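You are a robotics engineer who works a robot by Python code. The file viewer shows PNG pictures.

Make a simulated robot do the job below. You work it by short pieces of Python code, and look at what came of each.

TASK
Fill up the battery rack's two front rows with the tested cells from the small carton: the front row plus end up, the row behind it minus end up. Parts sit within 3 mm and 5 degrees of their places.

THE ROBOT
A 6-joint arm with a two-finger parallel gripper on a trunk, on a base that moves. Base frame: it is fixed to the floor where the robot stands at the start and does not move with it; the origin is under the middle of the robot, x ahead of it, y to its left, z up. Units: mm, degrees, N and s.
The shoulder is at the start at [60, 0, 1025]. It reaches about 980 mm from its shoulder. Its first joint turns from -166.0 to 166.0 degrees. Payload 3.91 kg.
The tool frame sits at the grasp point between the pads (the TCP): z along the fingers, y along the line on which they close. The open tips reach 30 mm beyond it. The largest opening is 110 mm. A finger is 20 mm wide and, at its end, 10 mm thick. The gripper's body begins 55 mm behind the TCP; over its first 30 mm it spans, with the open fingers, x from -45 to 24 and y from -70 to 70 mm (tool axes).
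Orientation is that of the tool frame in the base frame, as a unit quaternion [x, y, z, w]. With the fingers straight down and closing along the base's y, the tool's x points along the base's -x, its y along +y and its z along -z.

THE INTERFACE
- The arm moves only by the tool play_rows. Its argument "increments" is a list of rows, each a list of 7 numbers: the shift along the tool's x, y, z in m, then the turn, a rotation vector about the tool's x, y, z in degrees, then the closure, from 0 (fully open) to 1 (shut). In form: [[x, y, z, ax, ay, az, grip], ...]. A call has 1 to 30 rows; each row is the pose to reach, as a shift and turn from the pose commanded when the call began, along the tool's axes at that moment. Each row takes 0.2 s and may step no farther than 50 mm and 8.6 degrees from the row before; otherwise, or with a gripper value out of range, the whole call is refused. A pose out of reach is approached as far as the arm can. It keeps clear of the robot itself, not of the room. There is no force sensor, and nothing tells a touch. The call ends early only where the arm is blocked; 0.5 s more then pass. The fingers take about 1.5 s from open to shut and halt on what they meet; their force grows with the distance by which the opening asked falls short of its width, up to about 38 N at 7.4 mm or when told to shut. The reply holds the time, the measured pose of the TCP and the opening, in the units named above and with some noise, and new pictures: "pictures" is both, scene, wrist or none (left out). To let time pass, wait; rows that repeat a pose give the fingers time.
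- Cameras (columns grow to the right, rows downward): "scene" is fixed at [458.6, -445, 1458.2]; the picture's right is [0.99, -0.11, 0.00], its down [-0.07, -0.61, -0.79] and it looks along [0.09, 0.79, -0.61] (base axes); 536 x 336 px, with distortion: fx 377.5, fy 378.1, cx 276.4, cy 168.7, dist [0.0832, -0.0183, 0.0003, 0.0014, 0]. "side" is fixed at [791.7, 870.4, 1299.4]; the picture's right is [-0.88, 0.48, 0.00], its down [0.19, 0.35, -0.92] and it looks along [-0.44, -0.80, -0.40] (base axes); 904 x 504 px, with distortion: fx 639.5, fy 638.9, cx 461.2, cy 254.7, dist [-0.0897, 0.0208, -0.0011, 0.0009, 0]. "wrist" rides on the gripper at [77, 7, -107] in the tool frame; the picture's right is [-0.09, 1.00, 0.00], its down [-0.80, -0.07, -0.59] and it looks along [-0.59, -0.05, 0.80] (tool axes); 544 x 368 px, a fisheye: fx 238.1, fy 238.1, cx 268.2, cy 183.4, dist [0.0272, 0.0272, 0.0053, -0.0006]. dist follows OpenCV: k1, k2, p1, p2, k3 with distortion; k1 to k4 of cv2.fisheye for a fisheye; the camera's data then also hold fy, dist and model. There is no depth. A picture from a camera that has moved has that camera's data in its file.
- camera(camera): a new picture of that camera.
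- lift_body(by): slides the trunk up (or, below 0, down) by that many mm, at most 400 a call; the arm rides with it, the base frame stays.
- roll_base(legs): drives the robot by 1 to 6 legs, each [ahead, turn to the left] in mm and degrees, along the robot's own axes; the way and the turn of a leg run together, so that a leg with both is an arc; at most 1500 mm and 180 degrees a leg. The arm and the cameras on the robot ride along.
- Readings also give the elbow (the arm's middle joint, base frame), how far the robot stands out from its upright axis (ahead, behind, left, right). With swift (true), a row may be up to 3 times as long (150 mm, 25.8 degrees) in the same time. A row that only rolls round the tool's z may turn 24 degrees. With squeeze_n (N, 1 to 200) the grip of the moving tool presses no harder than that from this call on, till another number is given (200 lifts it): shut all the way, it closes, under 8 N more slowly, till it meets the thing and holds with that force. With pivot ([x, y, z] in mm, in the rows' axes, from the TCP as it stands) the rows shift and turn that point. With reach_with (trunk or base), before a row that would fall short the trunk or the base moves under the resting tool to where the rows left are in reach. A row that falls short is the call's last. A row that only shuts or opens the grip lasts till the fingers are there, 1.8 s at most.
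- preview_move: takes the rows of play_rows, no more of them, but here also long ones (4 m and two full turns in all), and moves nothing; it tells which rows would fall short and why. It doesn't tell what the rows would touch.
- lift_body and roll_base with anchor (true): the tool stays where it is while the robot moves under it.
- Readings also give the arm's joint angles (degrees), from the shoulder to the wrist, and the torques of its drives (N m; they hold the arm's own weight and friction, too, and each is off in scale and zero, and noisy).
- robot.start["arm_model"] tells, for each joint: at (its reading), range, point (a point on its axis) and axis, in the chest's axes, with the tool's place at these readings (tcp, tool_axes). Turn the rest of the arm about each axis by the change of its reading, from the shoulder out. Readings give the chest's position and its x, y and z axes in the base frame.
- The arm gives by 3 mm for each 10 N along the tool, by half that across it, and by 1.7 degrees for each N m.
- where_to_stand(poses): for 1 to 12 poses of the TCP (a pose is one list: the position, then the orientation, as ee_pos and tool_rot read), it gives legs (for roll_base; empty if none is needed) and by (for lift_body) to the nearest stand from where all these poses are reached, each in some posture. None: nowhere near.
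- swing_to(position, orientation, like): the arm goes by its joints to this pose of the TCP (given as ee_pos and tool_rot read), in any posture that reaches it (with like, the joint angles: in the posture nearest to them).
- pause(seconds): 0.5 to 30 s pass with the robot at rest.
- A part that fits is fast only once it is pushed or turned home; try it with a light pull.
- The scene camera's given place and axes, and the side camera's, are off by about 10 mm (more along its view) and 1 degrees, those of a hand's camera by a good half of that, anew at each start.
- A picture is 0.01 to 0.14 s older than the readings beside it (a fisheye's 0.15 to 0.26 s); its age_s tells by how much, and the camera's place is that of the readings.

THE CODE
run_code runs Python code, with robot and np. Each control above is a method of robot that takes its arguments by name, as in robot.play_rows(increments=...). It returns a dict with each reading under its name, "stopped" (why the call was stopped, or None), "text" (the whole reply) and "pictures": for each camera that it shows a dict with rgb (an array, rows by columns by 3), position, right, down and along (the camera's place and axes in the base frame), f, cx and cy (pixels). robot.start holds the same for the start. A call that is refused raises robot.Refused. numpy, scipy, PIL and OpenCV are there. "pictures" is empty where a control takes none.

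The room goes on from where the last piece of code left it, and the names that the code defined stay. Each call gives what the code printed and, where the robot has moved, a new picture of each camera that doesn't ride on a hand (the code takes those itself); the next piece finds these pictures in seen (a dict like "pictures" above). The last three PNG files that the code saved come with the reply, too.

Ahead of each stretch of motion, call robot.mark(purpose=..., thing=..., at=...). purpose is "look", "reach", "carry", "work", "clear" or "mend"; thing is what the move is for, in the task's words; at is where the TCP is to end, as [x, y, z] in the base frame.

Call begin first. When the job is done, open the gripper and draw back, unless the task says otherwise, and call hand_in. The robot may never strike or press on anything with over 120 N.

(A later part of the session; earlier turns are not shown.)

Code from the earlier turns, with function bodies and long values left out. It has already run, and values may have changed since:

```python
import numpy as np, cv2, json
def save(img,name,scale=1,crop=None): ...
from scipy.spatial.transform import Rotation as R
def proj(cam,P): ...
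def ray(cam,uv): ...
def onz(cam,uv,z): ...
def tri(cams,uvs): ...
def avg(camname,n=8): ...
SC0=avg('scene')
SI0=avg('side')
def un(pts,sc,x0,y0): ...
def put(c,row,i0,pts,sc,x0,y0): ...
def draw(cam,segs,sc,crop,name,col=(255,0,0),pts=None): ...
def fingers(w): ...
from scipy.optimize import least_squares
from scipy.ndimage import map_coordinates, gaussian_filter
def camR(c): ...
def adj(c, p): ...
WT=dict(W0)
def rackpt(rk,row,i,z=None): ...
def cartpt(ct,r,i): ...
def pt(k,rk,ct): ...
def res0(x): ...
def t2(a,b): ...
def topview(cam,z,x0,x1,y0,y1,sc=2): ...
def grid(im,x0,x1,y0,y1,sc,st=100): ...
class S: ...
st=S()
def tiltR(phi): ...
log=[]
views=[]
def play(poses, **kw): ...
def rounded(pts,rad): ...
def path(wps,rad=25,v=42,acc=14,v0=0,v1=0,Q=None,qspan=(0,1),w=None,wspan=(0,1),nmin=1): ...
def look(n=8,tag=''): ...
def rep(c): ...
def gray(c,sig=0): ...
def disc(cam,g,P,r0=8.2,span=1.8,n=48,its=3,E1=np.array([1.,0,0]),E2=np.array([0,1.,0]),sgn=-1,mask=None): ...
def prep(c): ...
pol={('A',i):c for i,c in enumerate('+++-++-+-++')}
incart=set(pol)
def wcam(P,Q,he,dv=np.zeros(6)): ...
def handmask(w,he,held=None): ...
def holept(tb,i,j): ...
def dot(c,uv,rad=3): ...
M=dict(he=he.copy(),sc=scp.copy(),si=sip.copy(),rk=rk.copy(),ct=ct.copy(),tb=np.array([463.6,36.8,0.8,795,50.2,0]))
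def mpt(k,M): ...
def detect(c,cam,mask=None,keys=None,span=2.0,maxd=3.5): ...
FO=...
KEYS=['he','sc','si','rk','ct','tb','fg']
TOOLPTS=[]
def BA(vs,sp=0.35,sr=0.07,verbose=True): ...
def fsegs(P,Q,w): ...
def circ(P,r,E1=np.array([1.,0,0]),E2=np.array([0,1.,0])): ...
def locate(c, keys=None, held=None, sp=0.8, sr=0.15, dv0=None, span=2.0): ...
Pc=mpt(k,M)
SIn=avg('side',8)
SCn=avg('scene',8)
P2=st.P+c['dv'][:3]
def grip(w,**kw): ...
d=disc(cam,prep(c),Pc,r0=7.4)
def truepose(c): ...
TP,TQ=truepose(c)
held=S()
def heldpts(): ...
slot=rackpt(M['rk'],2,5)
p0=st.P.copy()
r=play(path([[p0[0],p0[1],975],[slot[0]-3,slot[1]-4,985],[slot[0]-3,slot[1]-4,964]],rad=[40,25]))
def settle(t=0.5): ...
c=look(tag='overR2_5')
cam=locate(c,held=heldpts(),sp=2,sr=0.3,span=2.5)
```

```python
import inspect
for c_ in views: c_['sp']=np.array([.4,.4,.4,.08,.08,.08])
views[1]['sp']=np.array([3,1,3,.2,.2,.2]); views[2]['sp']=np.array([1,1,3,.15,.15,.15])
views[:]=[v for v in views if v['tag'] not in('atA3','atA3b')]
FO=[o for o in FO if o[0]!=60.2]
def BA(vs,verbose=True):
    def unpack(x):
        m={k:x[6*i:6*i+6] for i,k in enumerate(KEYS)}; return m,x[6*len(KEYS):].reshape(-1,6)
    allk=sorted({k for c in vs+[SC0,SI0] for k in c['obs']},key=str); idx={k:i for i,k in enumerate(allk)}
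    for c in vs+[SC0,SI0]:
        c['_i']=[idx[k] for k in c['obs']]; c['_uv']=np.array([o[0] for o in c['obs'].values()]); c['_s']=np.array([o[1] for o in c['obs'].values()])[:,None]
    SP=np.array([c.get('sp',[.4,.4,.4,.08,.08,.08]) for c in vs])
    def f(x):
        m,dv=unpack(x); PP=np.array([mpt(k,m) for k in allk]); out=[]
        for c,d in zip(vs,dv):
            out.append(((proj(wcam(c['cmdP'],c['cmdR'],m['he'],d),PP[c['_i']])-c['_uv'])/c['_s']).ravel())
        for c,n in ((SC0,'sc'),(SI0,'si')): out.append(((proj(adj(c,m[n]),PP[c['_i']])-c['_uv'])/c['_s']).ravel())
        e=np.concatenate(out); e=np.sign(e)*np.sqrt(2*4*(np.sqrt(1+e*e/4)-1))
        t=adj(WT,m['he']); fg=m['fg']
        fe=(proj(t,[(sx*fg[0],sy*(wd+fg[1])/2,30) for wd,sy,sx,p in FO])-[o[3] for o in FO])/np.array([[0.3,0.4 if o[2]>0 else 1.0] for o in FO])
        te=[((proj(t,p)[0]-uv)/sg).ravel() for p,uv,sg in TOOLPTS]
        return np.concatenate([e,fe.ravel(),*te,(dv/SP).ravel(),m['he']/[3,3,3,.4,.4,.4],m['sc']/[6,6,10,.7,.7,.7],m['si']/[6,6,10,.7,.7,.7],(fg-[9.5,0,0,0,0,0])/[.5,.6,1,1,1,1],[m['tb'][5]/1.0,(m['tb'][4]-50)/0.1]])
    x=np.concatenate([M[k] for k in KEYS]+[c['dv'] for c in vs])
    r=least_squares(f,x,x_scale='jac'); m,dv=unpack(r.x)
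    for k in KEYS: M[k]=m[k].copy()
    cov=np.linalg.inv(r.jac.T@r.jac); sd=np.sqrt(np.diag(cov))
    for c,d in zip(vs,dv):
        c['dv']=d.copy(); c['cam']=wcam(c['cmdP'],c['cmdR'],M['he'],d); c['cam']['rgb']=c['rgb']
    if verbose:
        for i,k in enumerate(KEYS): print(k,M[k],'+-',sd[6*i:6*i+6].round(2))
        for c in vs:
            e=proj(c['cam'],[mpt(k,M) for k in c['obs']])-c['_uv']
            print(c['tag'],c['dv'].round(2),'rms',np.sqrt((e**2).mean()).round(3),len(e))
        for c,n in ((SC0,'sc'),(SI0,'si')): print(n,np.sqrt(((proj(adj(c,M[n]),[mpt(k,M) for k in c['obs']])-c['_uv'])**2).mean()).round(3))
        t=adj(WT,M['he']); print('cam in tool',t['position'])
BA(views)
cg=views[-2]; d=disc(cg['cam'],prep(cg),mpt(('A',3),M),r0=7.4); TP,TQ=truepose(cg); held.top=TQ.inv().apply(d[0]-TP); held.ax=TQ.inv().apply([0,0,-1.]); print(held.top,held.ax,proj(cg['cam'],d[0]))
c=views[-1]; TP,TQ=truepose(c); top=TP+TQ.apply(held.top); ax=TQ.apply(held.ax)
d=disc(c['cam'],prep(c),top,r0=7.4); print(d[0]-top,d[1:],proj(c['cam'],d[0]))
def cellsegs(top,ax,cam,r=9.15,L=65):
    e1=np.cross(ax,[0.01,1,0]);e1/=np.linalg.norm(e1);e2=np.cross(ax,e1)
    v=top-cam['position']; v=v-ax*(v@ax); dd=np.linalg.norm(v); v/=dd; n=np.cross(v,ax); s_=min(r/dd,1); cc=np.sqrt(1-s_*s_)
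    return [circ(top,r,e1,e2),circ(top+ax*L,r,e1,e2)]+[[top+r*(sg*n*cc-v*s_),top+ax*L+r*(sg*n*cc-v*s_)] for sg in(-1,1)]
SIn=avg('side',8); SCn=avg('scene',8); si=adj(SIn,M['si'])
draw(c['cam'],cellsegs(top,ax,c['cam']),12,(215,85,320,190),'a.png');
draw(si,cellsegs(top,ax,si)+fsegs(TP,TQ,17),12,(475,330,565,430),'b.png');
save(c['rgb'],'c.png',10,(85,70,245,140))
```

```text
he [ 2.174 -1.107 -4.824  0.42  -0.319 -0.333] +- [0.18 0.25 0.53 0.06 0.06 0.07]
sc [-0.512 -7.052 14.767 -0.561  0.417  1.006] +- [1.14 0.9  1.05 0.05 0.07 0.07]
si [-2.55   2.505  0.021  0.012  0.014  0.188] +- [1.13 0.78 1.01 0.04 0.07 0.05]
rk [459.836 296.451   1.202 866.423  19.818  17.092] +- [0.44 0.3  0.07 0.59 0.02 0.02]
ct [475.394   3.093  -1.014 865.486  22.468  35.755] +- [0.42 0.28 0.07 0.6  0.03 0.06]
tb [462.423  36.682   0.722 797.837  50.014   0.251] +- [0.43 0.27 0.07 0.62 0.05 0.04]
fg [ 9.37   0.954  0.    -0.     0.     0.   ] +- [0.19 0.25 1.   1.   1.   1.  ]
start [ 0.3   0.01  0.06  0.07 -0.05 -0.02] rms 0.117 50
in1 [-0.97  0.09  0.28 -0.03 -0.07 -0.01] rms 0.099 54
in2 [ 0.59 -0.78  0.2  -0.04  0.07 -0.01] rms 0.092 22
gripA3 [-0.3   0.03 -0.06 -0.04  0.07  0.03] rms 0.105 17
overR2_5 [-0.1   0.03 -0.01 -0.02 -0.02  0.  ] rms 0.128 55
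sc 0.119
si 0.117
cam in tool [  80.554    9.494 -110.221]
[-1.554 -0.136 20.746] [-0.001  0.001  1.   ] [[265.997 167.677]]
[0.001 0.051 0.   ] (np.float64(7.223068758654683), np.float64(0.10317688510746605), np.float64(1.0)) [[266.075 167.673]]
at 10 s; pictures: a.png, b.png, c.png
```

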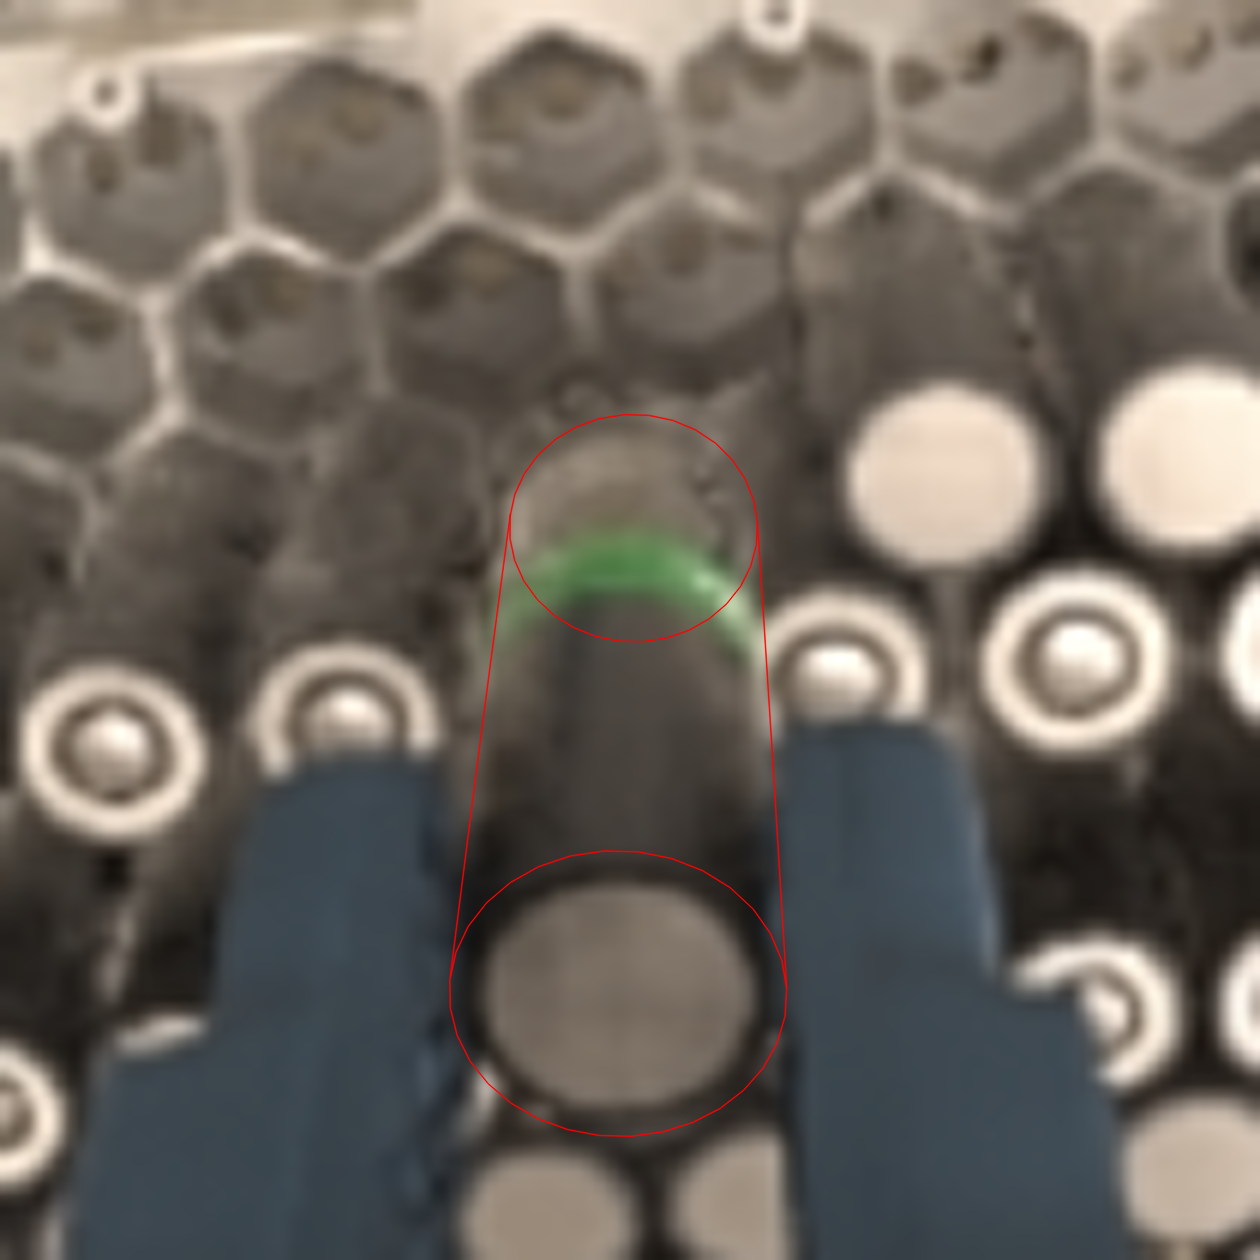

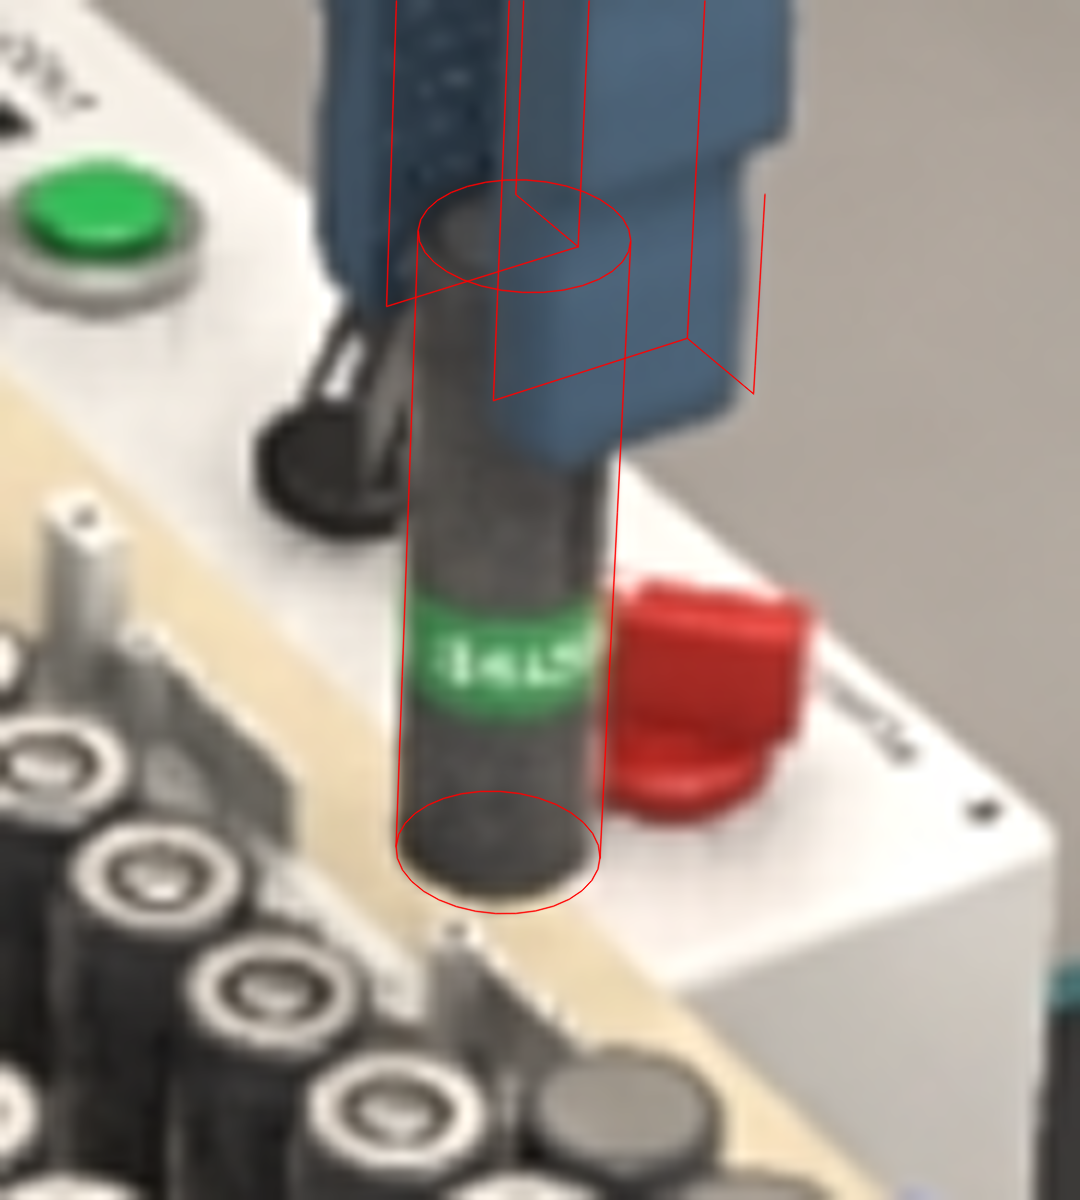

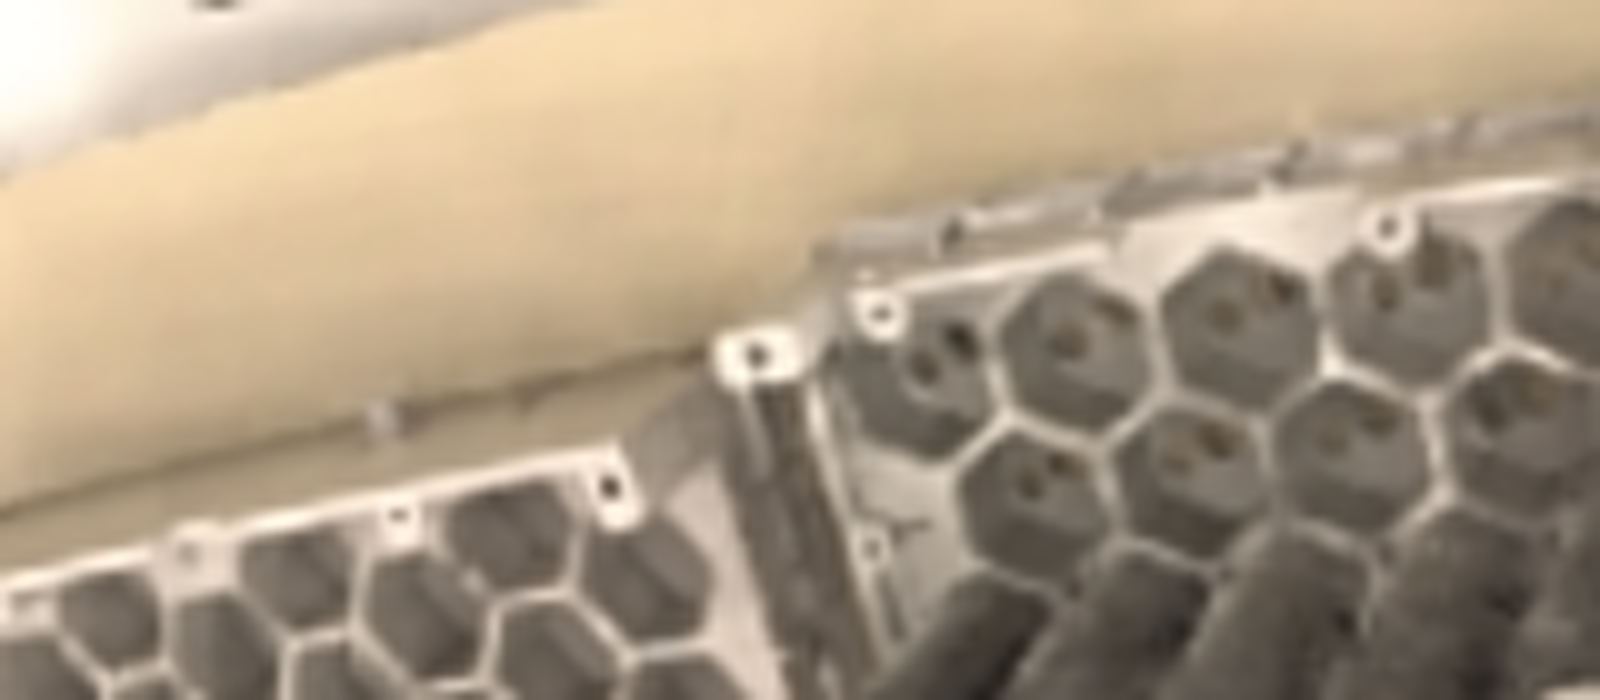

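```python
from scipy.optimize import minimize
def hexsegs(rw,i,z,a=9.9,dx=0,dy=0):
    C=rackpt(M['rk'],rw,i,z)+[dx,dy,0]; th=np.radians(np.arange(7)*60+M['rk'][2]); return C+a/np.cos(np.pi/6)*np.c_[np.cos(th),np.sin(th),0*th]
def wallpts():
    P=[];N=[]
    for rw,rng in ((1,range(0,16)),(2,range(0,6))):
        for i in rng:
            h=hexsegs(rw,i,0)
            for e in range(6):
                mid=(h[e]+h[e+1])/2; C=rackpt(M['rk'],rw,i,0); n=(mid-C)/np.linalg.norm(mid-C)
                if rw==1 and (e in(2,3) or e==4 or (e==1 and i==15) or (e in (0,5) and i>5)): continue
                if rw==2 and (e!=1 or i>3): continue
                for t in (0.3,0.5,0.7): P.append(h[e]*(1-t)+h[e+1]*t);N.append(n)
    return np.array(P),np.array(N)
WP,WN=wallpts()
def samp(cam,g,P):
    uv=proj(cam,P.reshape(-1,3)); return map_coordinates(g,[uv[:,1],uv[:,0]],order=3,prefilter=False).reshape(P.shape[:-1])
def wallscore(x,cs):
    tot=0
    for c in cs:
        P=WP+x; g=prep(c); tot+=np.mean(samp(c['cam'],g,P)-0.5*(samp(c['cam'],g,P+WN*1.6)+samp(c['cam'],g,P-WN*1.6)))
    return -tot
for cs in ([views[-1]],[views[-1],views[0],views[1]]):
    o=minimize(wallscore,[0,0,818],args=(cs,),method='Nelder-Mead',options=dict(initial_simplex=np.array([[0,0,818],[.5,0,818],[0,.5,818],[0,0,819.]]))); print(o.x,o.fun)
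ZH=o.x[2]
c=views[-1]
draw(c['cam'],[hexsegs(rw,i,ZH,9.3,*o.x[:2]) for rw in(1,2) for i in range(10)],10,(160,70,320,140),'a.png');
# unwrap the held cell: along axis vs lateral offset
def strip(cam,rgb,top,ax,l0=-5,l1=75,hw=14,sc=10):
    v=top+ax*32-cam['position']; n=np.cross(v,ax); n/=np.linalg.norm(n)
    l=np.arange(l0,l1,1/sc);t=np.arange(-hw,hw+1e-6,1/sc)
    P=top+l[:,None,None]*ax+t[None,:,None]*n; uv=proj(cam,P.reshape(-1,3)).astype(np.float32).reshape(len(l),len(t),2)
    return cv2.remap(rgb,uv[...,0],uv[...,1],cv2.INTER_CUBIC),n
ims=[]
for cam_,rgb in ((c['cam'],c['rgb']),(si,SIn['rgb']),(adj(SCn,M['sc']),SCn['rgb'])):
    im,n=strip(cam_,rgb,top,ax,l1=100); print(n)
    for t in (-9,9): cv2.line(im,(140+t*10,0),(140+t*10,1100),(255,0,0),1)
    ims.append(im)
save(np.hstack(ims),'b.png')
```

```text
[ -0.181  -0.046 817.875] -33.70375542676409
[ -0.126  -0.049 817.736] -71.59874107995896
[0.118 0.993 0.001]
[ 0.823 -0.568  0.001]
[-1.     0.014 -0.002]
at 10 s; pictures: a.png, b.png
```

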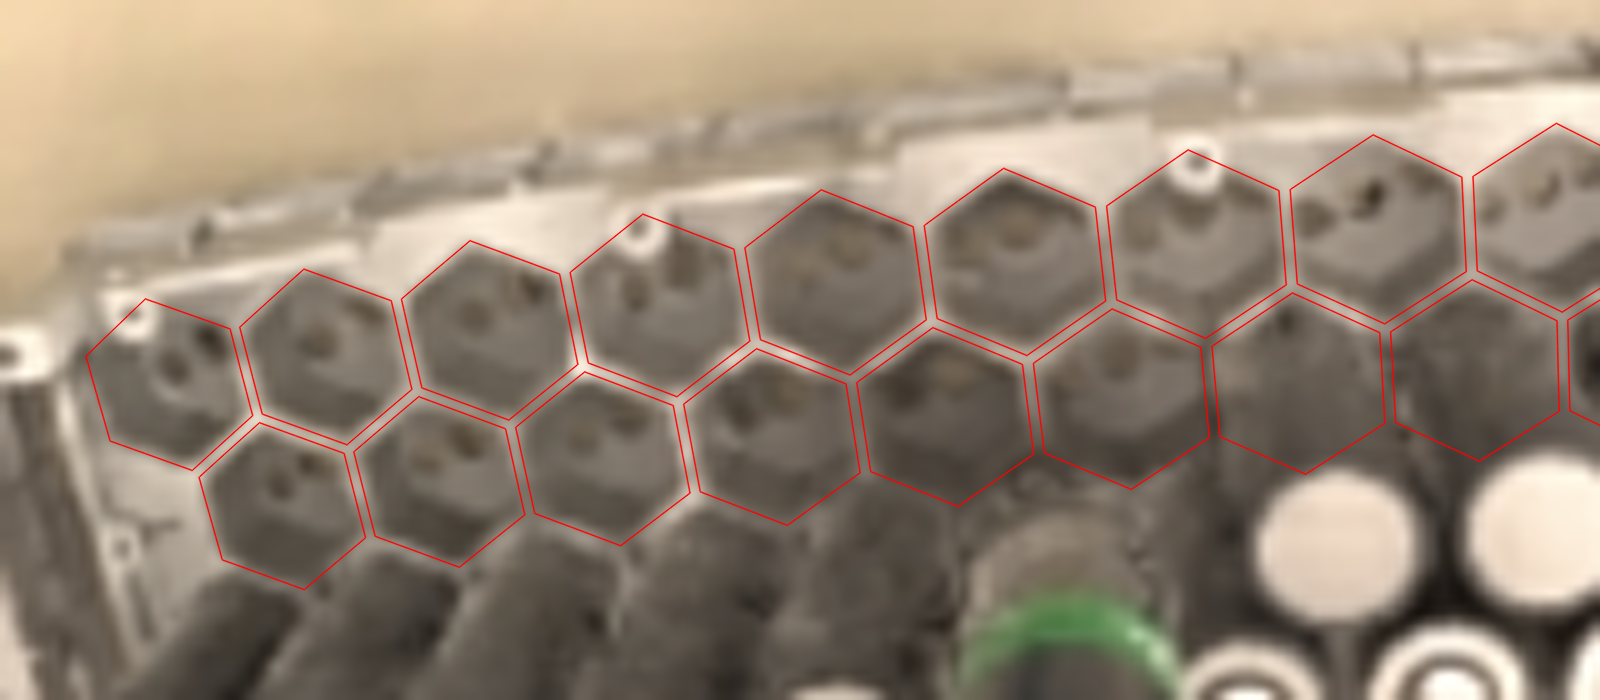

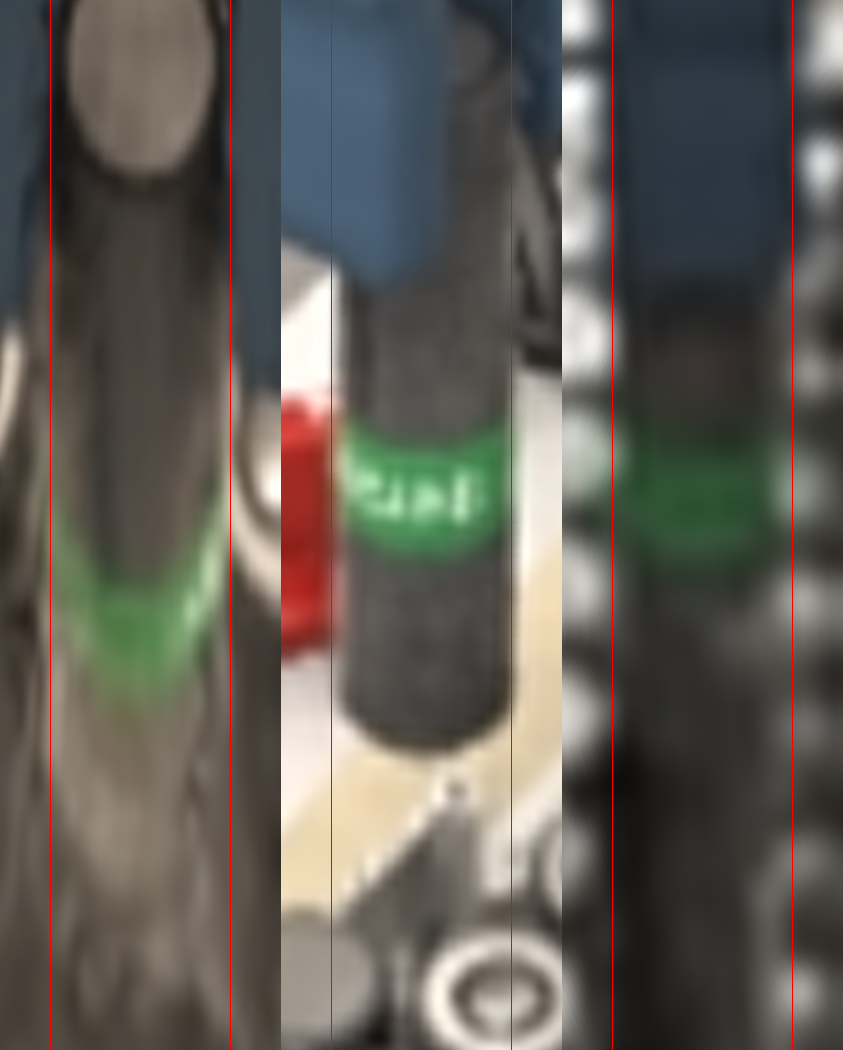

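```python
def slotxy(rw,i): return rackpt(M['rk'],rw,i,ZH)+[-0.07,-0.03,0]
held.ax=held.ax+np.array([0,-0.55/65,0]); held.ax/=np.linalg.norm(held.ax)
def foot(P,Q): return P+Q.apply(held.top+65*held.ax)
def aim(sl,dz,dv=np.zeros(6),Q=None):
    Q=st.R if Q is None else Q
    return sl+[0,0,dz]-dv[:3]-(R.from_rotvec(np.radians(dv[3:]))*Q).apply(held.top+65*held.ax)
sl=slotxy(2,5); t=aim(sl,3,views[-1]['dv']); print(t)
r=play(path([[t[0]-0.8,t[1]-0.5,953],[t[0]-0.4,t[1]-0.2,925],t],rad=6,v=16,acc=8)); settle()
c=look(tag='hoverR2_5'); cam=locate(c,held=heldpts()); TP,TQ=truepose(c); top=TP+TQ.apply(held.top); ax=TQ.apply(held.ax)
d=disc(c['cam'],prep(c),top,r0=7.4); print('top shift',d[0]-top,'foot-slot',foot(TP,TQ)-sl)
draw(cam,cellsegs(top,ax,cam,9.05)[1:]+[hexsegs(2,5,ZH,9.3)],12,(215,85,320,190),'a.png'); save(c['rgb'],'b.png',12,(215,85,320,190))
```

```text
[472.994 406.394 906.486]
hoverR2_5 dv [-0.98 -0.57 -0.33 -0.06  0.01  0.  ] n 34 rms 0.1 ee-cmd [ 0.1  0.4 -0.3] w 16.9
top shift [-0.009  0.037  0.   ] foot-slot [-0.927 -0.652  2.677]
at 12 s; pictures: scene, side, a.png, b.png
```

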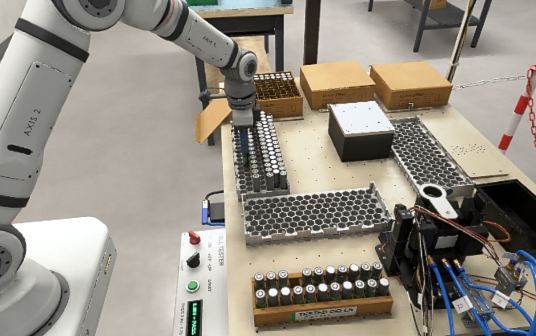

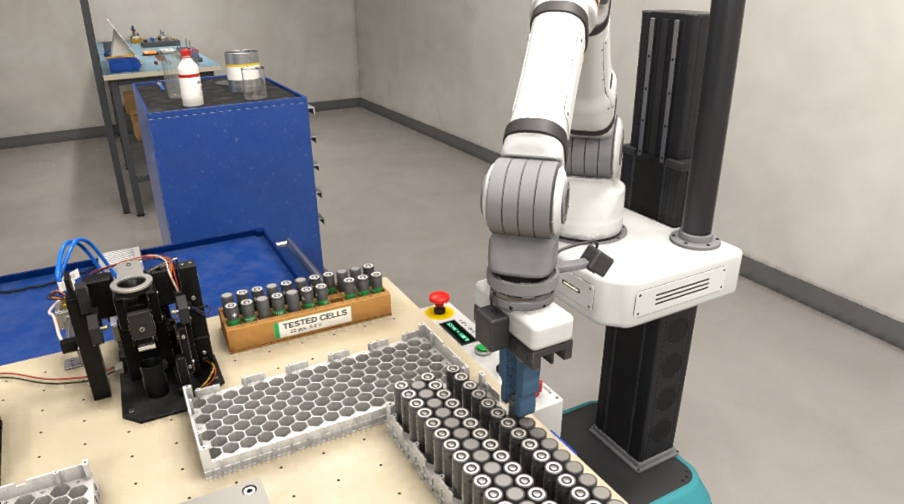

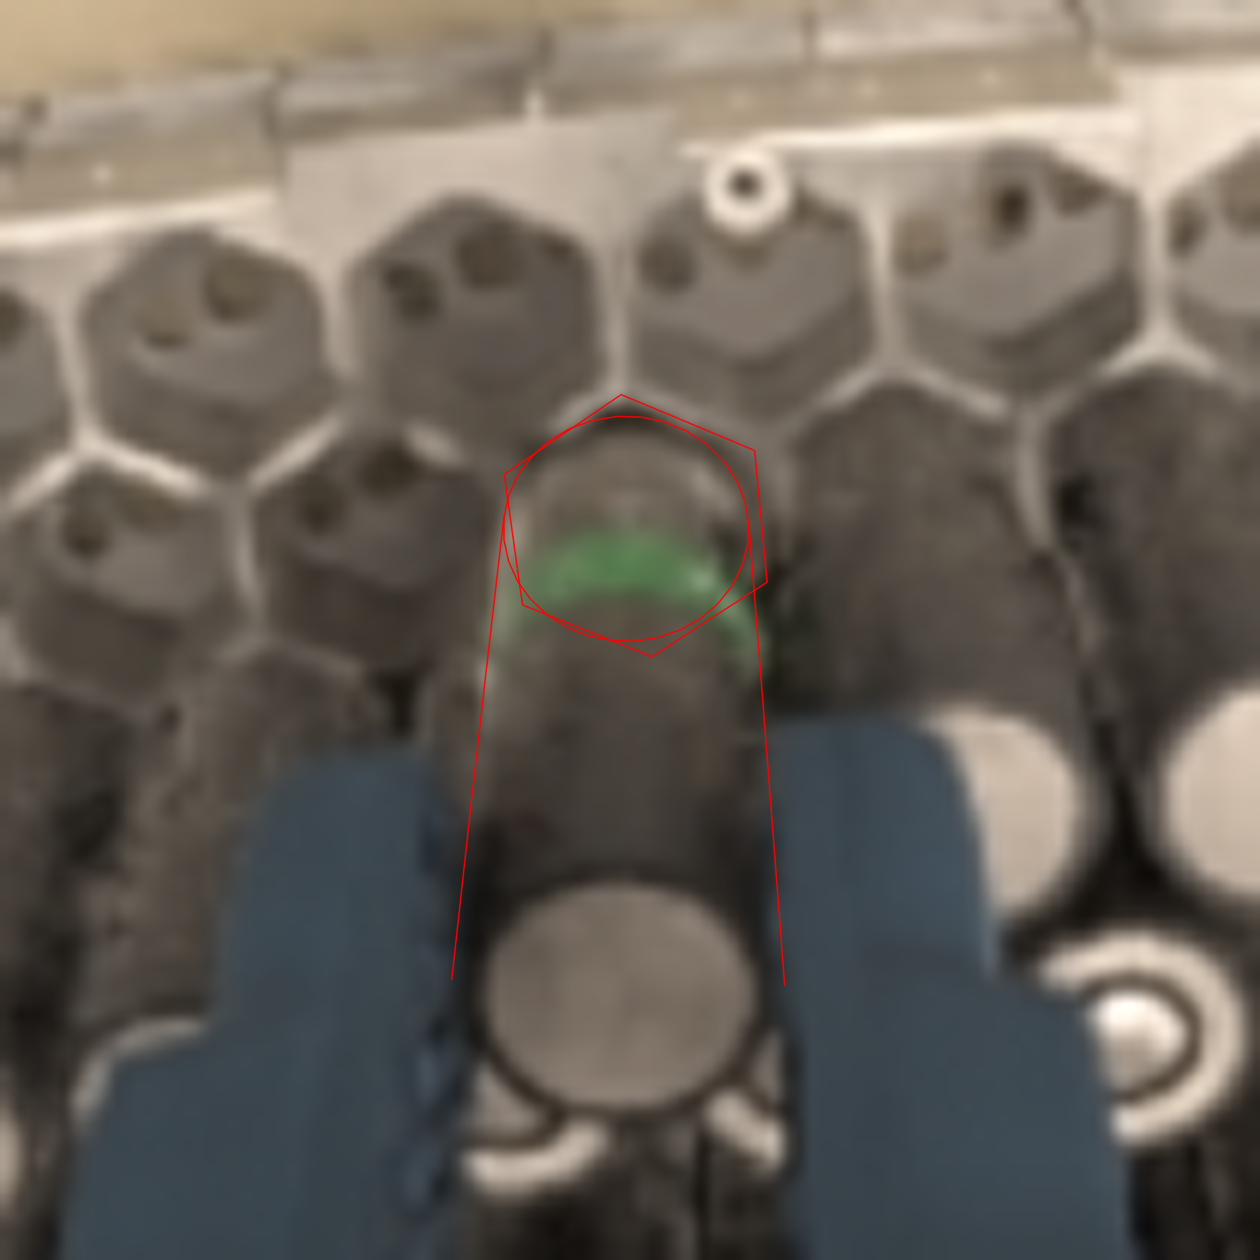

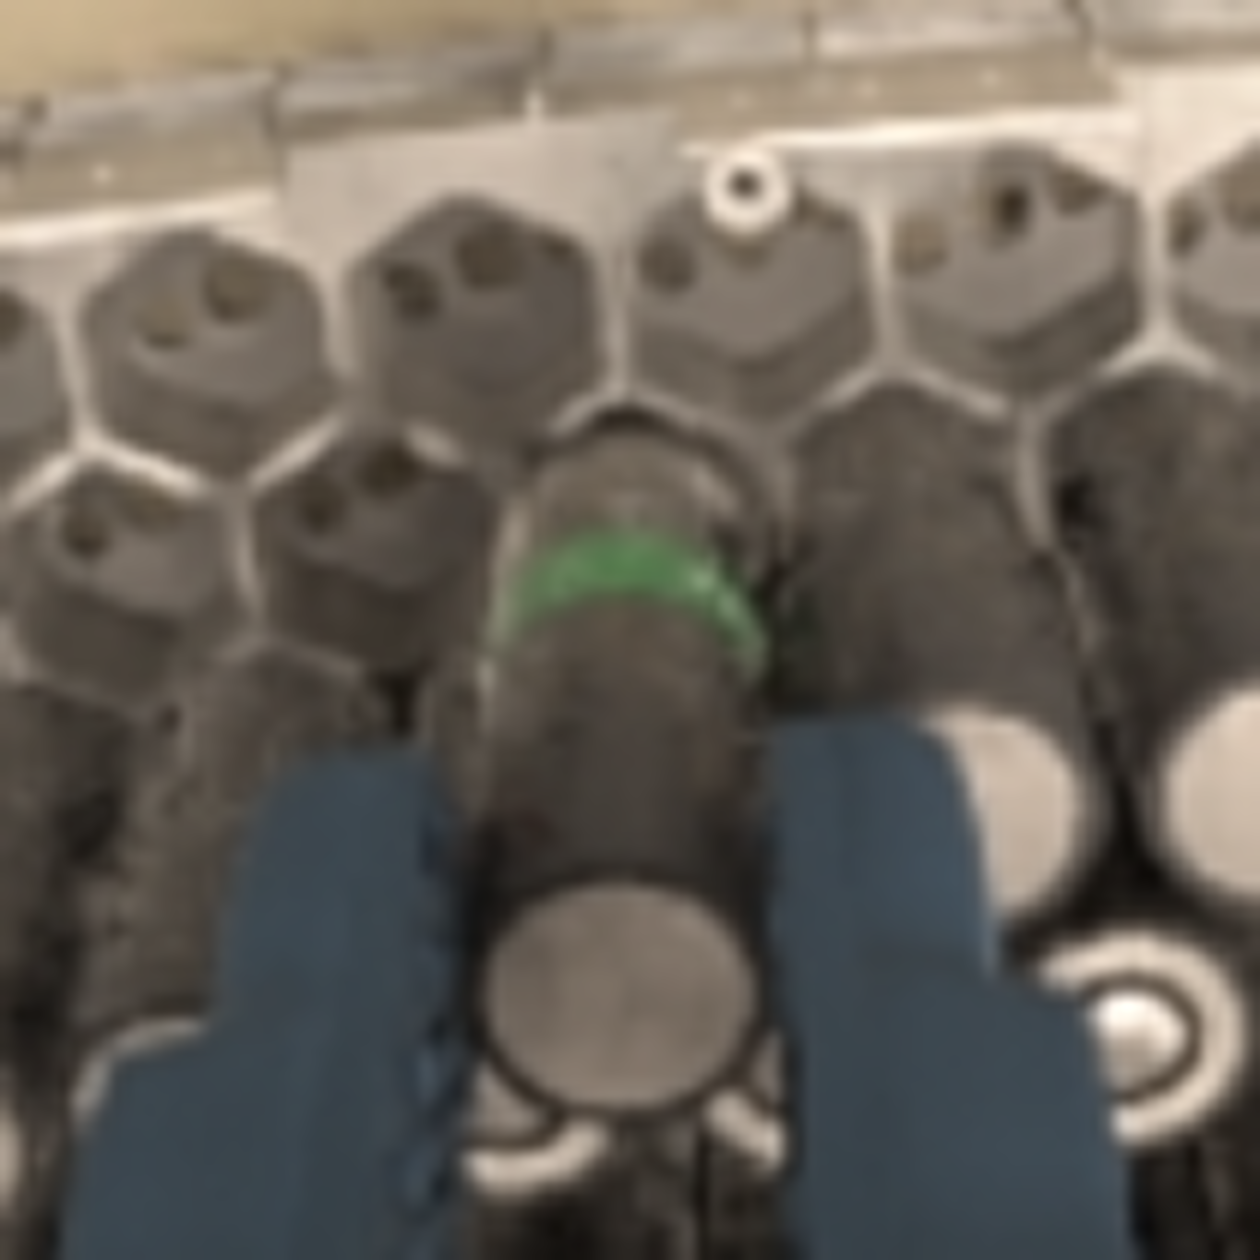

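```python
def check(tag,sl):
    c=look(tag=tag); cam=locate(c,held=heldpts()); TP,TQ=truepose(c); top=TP+TQ.apply(held.top)
    d=disc(c['cam'],prep(c),top,r0=7.4 if held.pol=='-' else 7.8); e=foot(TP,TQ)-sl
    print('  top shift',None if d is None else (d[0]-top)[:2].round(2),'foot-slot',e.round(2),'torq',st.r['joint torques']); return c,e
held.pol='-'
r=play([(st.P+[0.8,0.65,-1.2],st.R,st.w)]); settle()
c,e=check('rimR2_5',sl); save(c['rgb'],'b.png',12,(215,85,320,190))
```

```text
rimR2_5 dv [-0.48 -0.15 -0.44 -0.05 -0.01 -0.01] n 32 rms 0.1 ee-cmd [ 1.6  0.2 -0.8] w 16.9
  top shift [-0.01  0.04] foot-slot [0.41 0.43 1.37] torq [1.25, -23.51, 0.26, -6.68, 0.02, -0.01, -0.1]
at 13 s; pictures: scene, side, b.png
```

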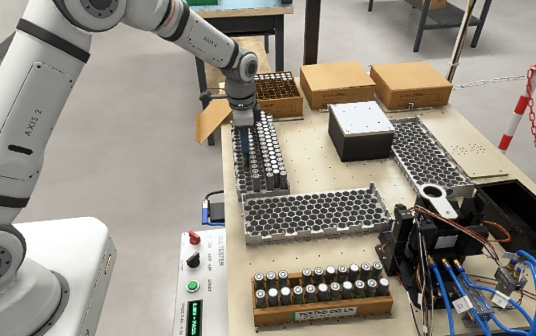

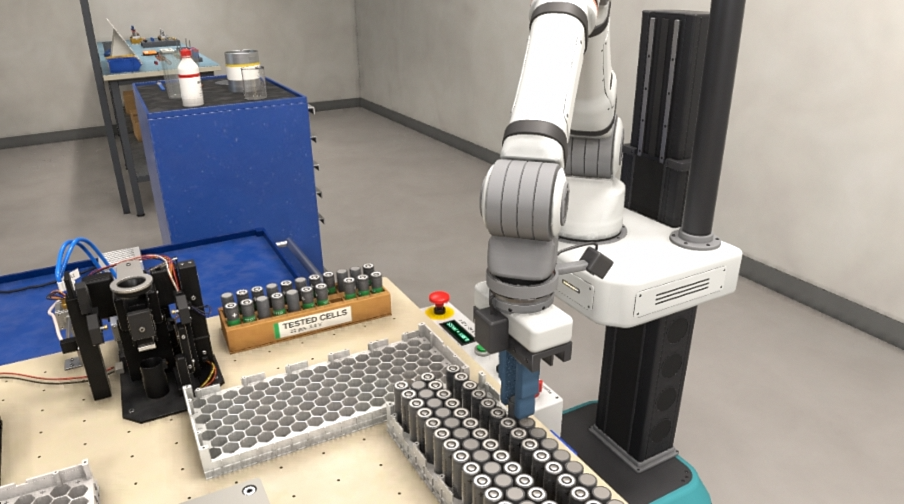

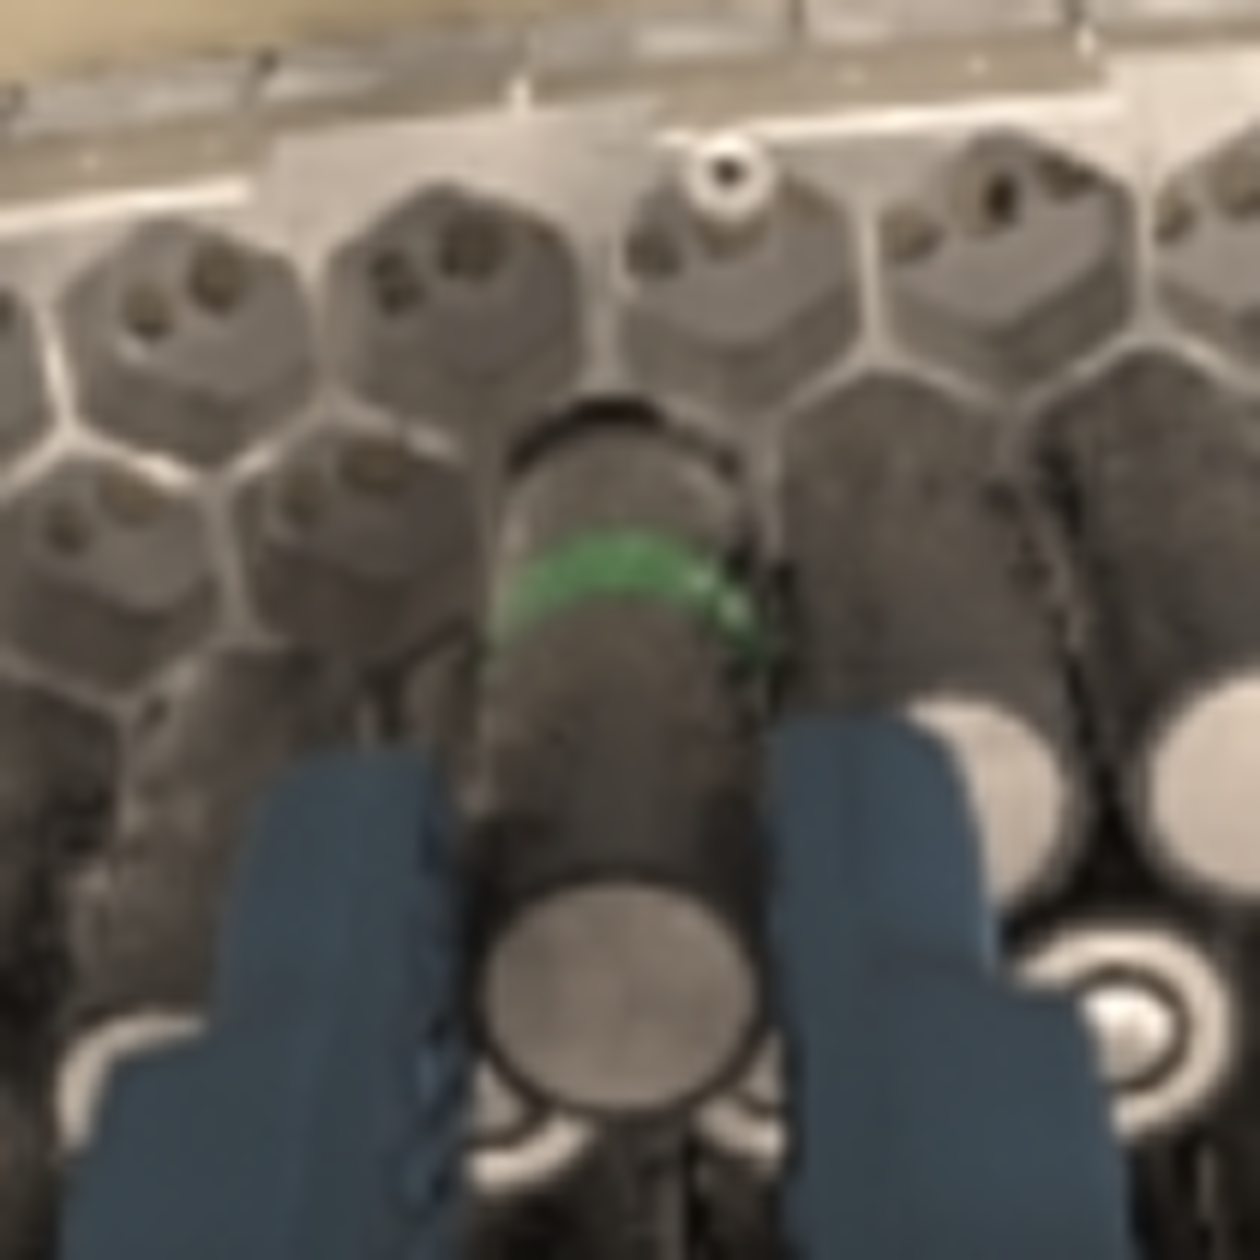

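```python
p=st.P+[-0.35,-0.35,0]
r=play([([p[0],p[1],z],st.R,st.w) for z in (904,902,900,898.6)]); settle()
c,e=check('inR2_5',sl); save(c['rgb'],'b.png',12,(215,85,320,190))
SIn=avg('side',8); si=adj(SIn,M['si']); TP,TQ=truepose(c); draw(si,fsegs(TP,TQ,17),12,(475,360,565,450),'a.png');
```

```text
inR2_5 dv [-0.89 -0.46  0.39 -0.01 -0.08 -0.01] n 29 rms 0.09 ee-cmd [-0.  -0.5  0. ] w 16.9
  top shift [-0.01  0.02] foot-slot [-0.25 -0.17 -4.49] torq [1.54, -21.52, 0.24, -5.78, 0.0, -0.04, -0.1]
at 14 s; pictures: scene, side, b.png, a.png
```

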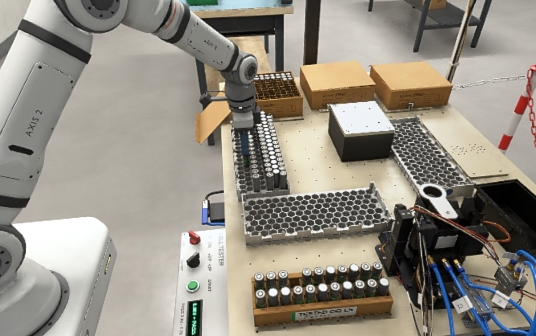

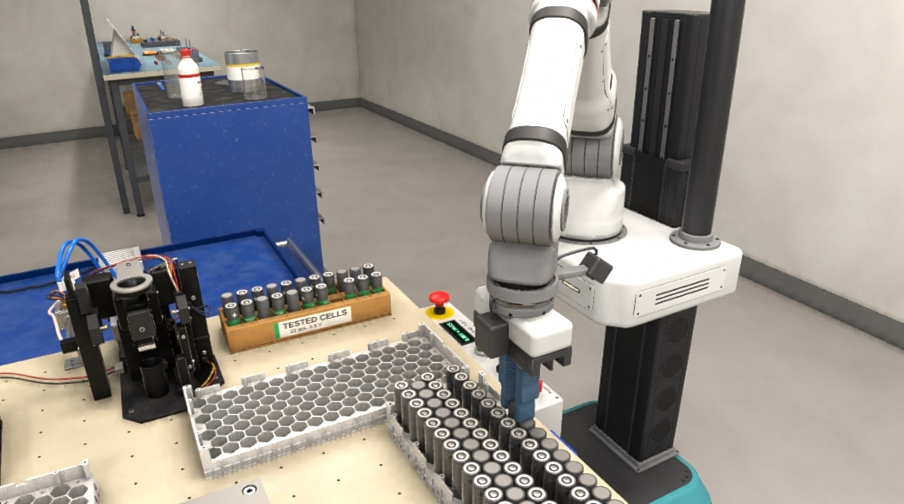

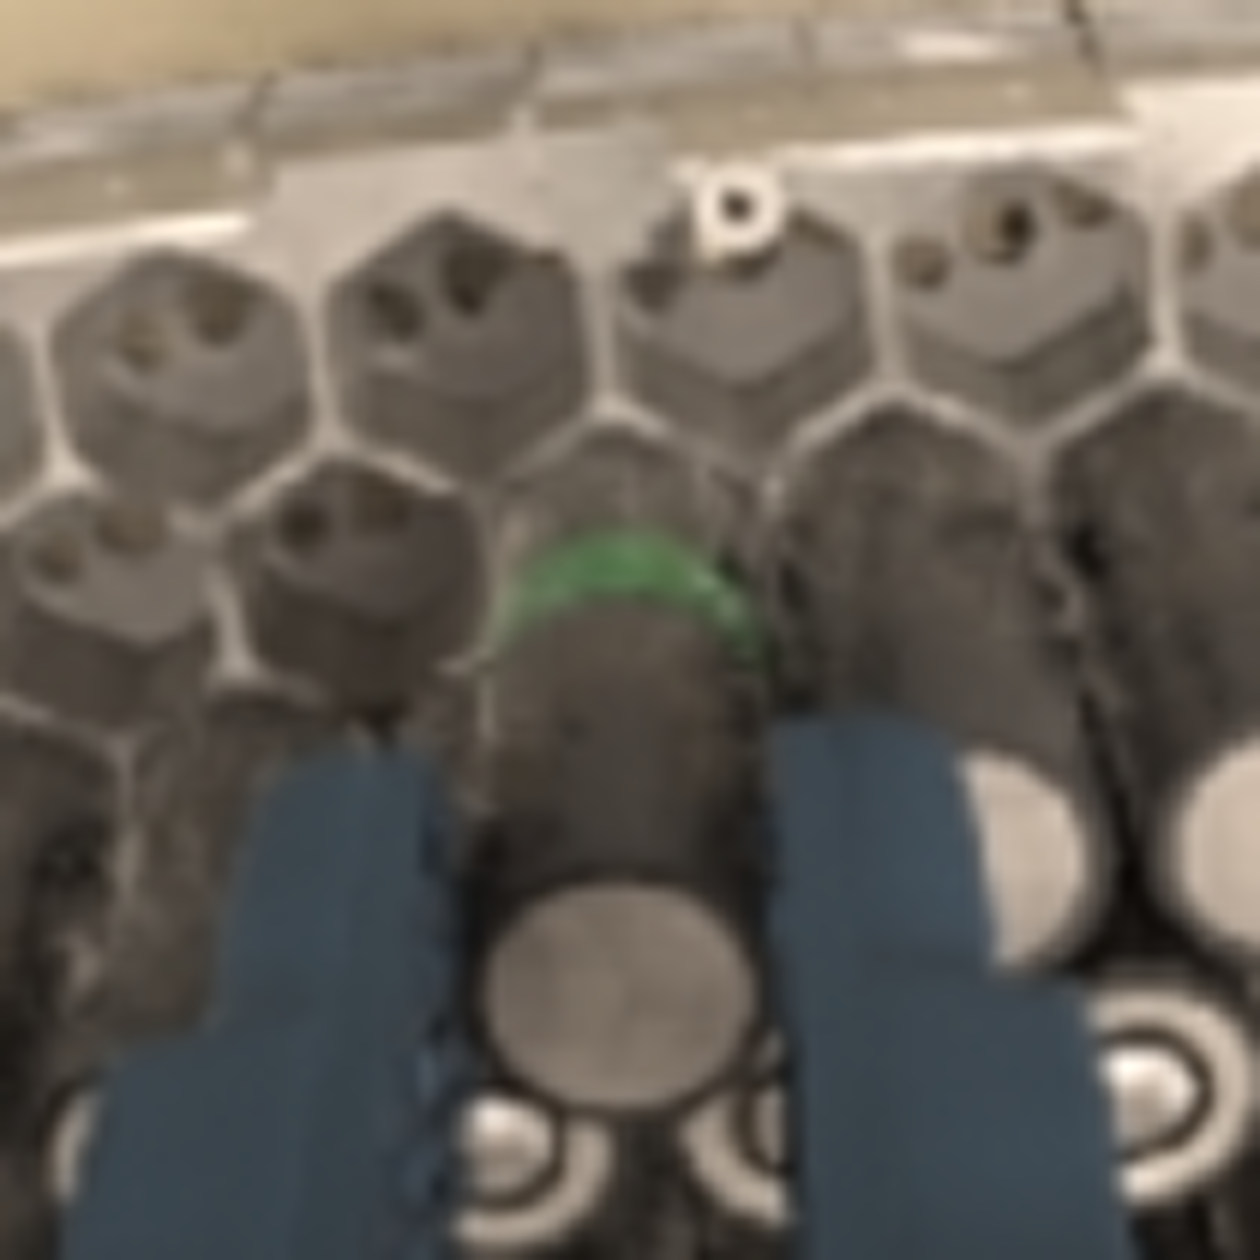

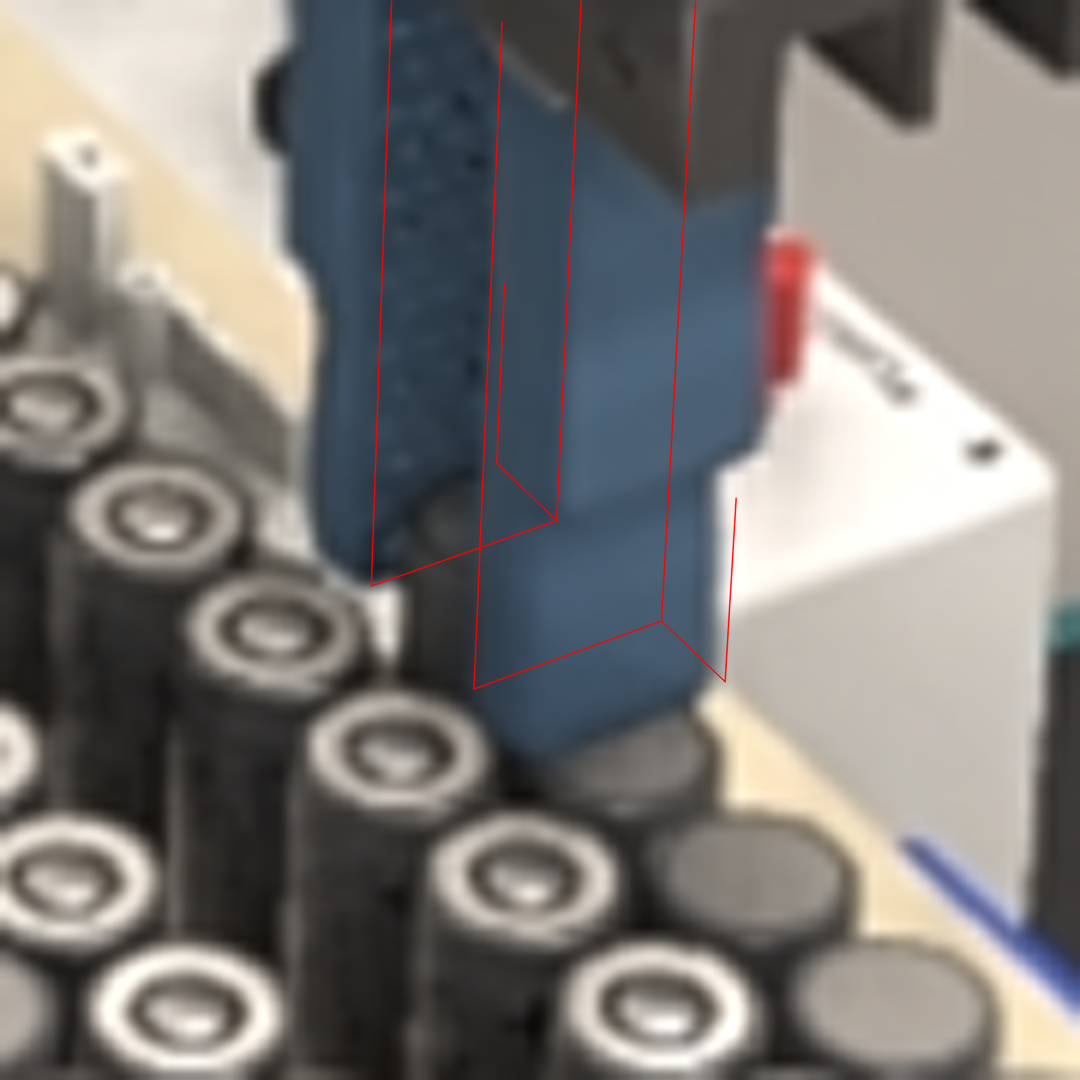

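```python
robot.mark(purpose='clear',thing='tested cell in the rack',at=[float(st.P[0]),float(st.P[1]),float(st.P[2])])
r=grip(21.5); print(r['clock'],r['gripper_width'])
c=look(tag='relR2_5'); cam=locate(c); save(c['rgb'],'b.png',12,(215,85,320,190))
pol[('R',2,5)]='-'; P=mpt(('R',2,5),M); d=disc(cam,prep(c),P,r0=7.4,span=2.5); print(d, None if d is None else d[0]-P)
SIn=avg('side',8); si=adj(SIn,M['si']); draw(si,[circ(P,9.05)],12,(475,360,565,450),'a.png');
```

```text
14.9 21.0
relR2_5 dv [-0.93 -0.58  0.41  0.01 -0.14 -0.  ] n 30 rms 0.09 ee-cmd [-0.1 -0.2  0.1] w 21.0
(array([474.595, 405.779, 866.673]), np.float64(7.2584030339630665), np.float64(0.11397732395669032), np.float64(1.0)) [-0.042 -0.005  0.   ]
at 15 s; pictures: scene, side, b.png, a.png
```

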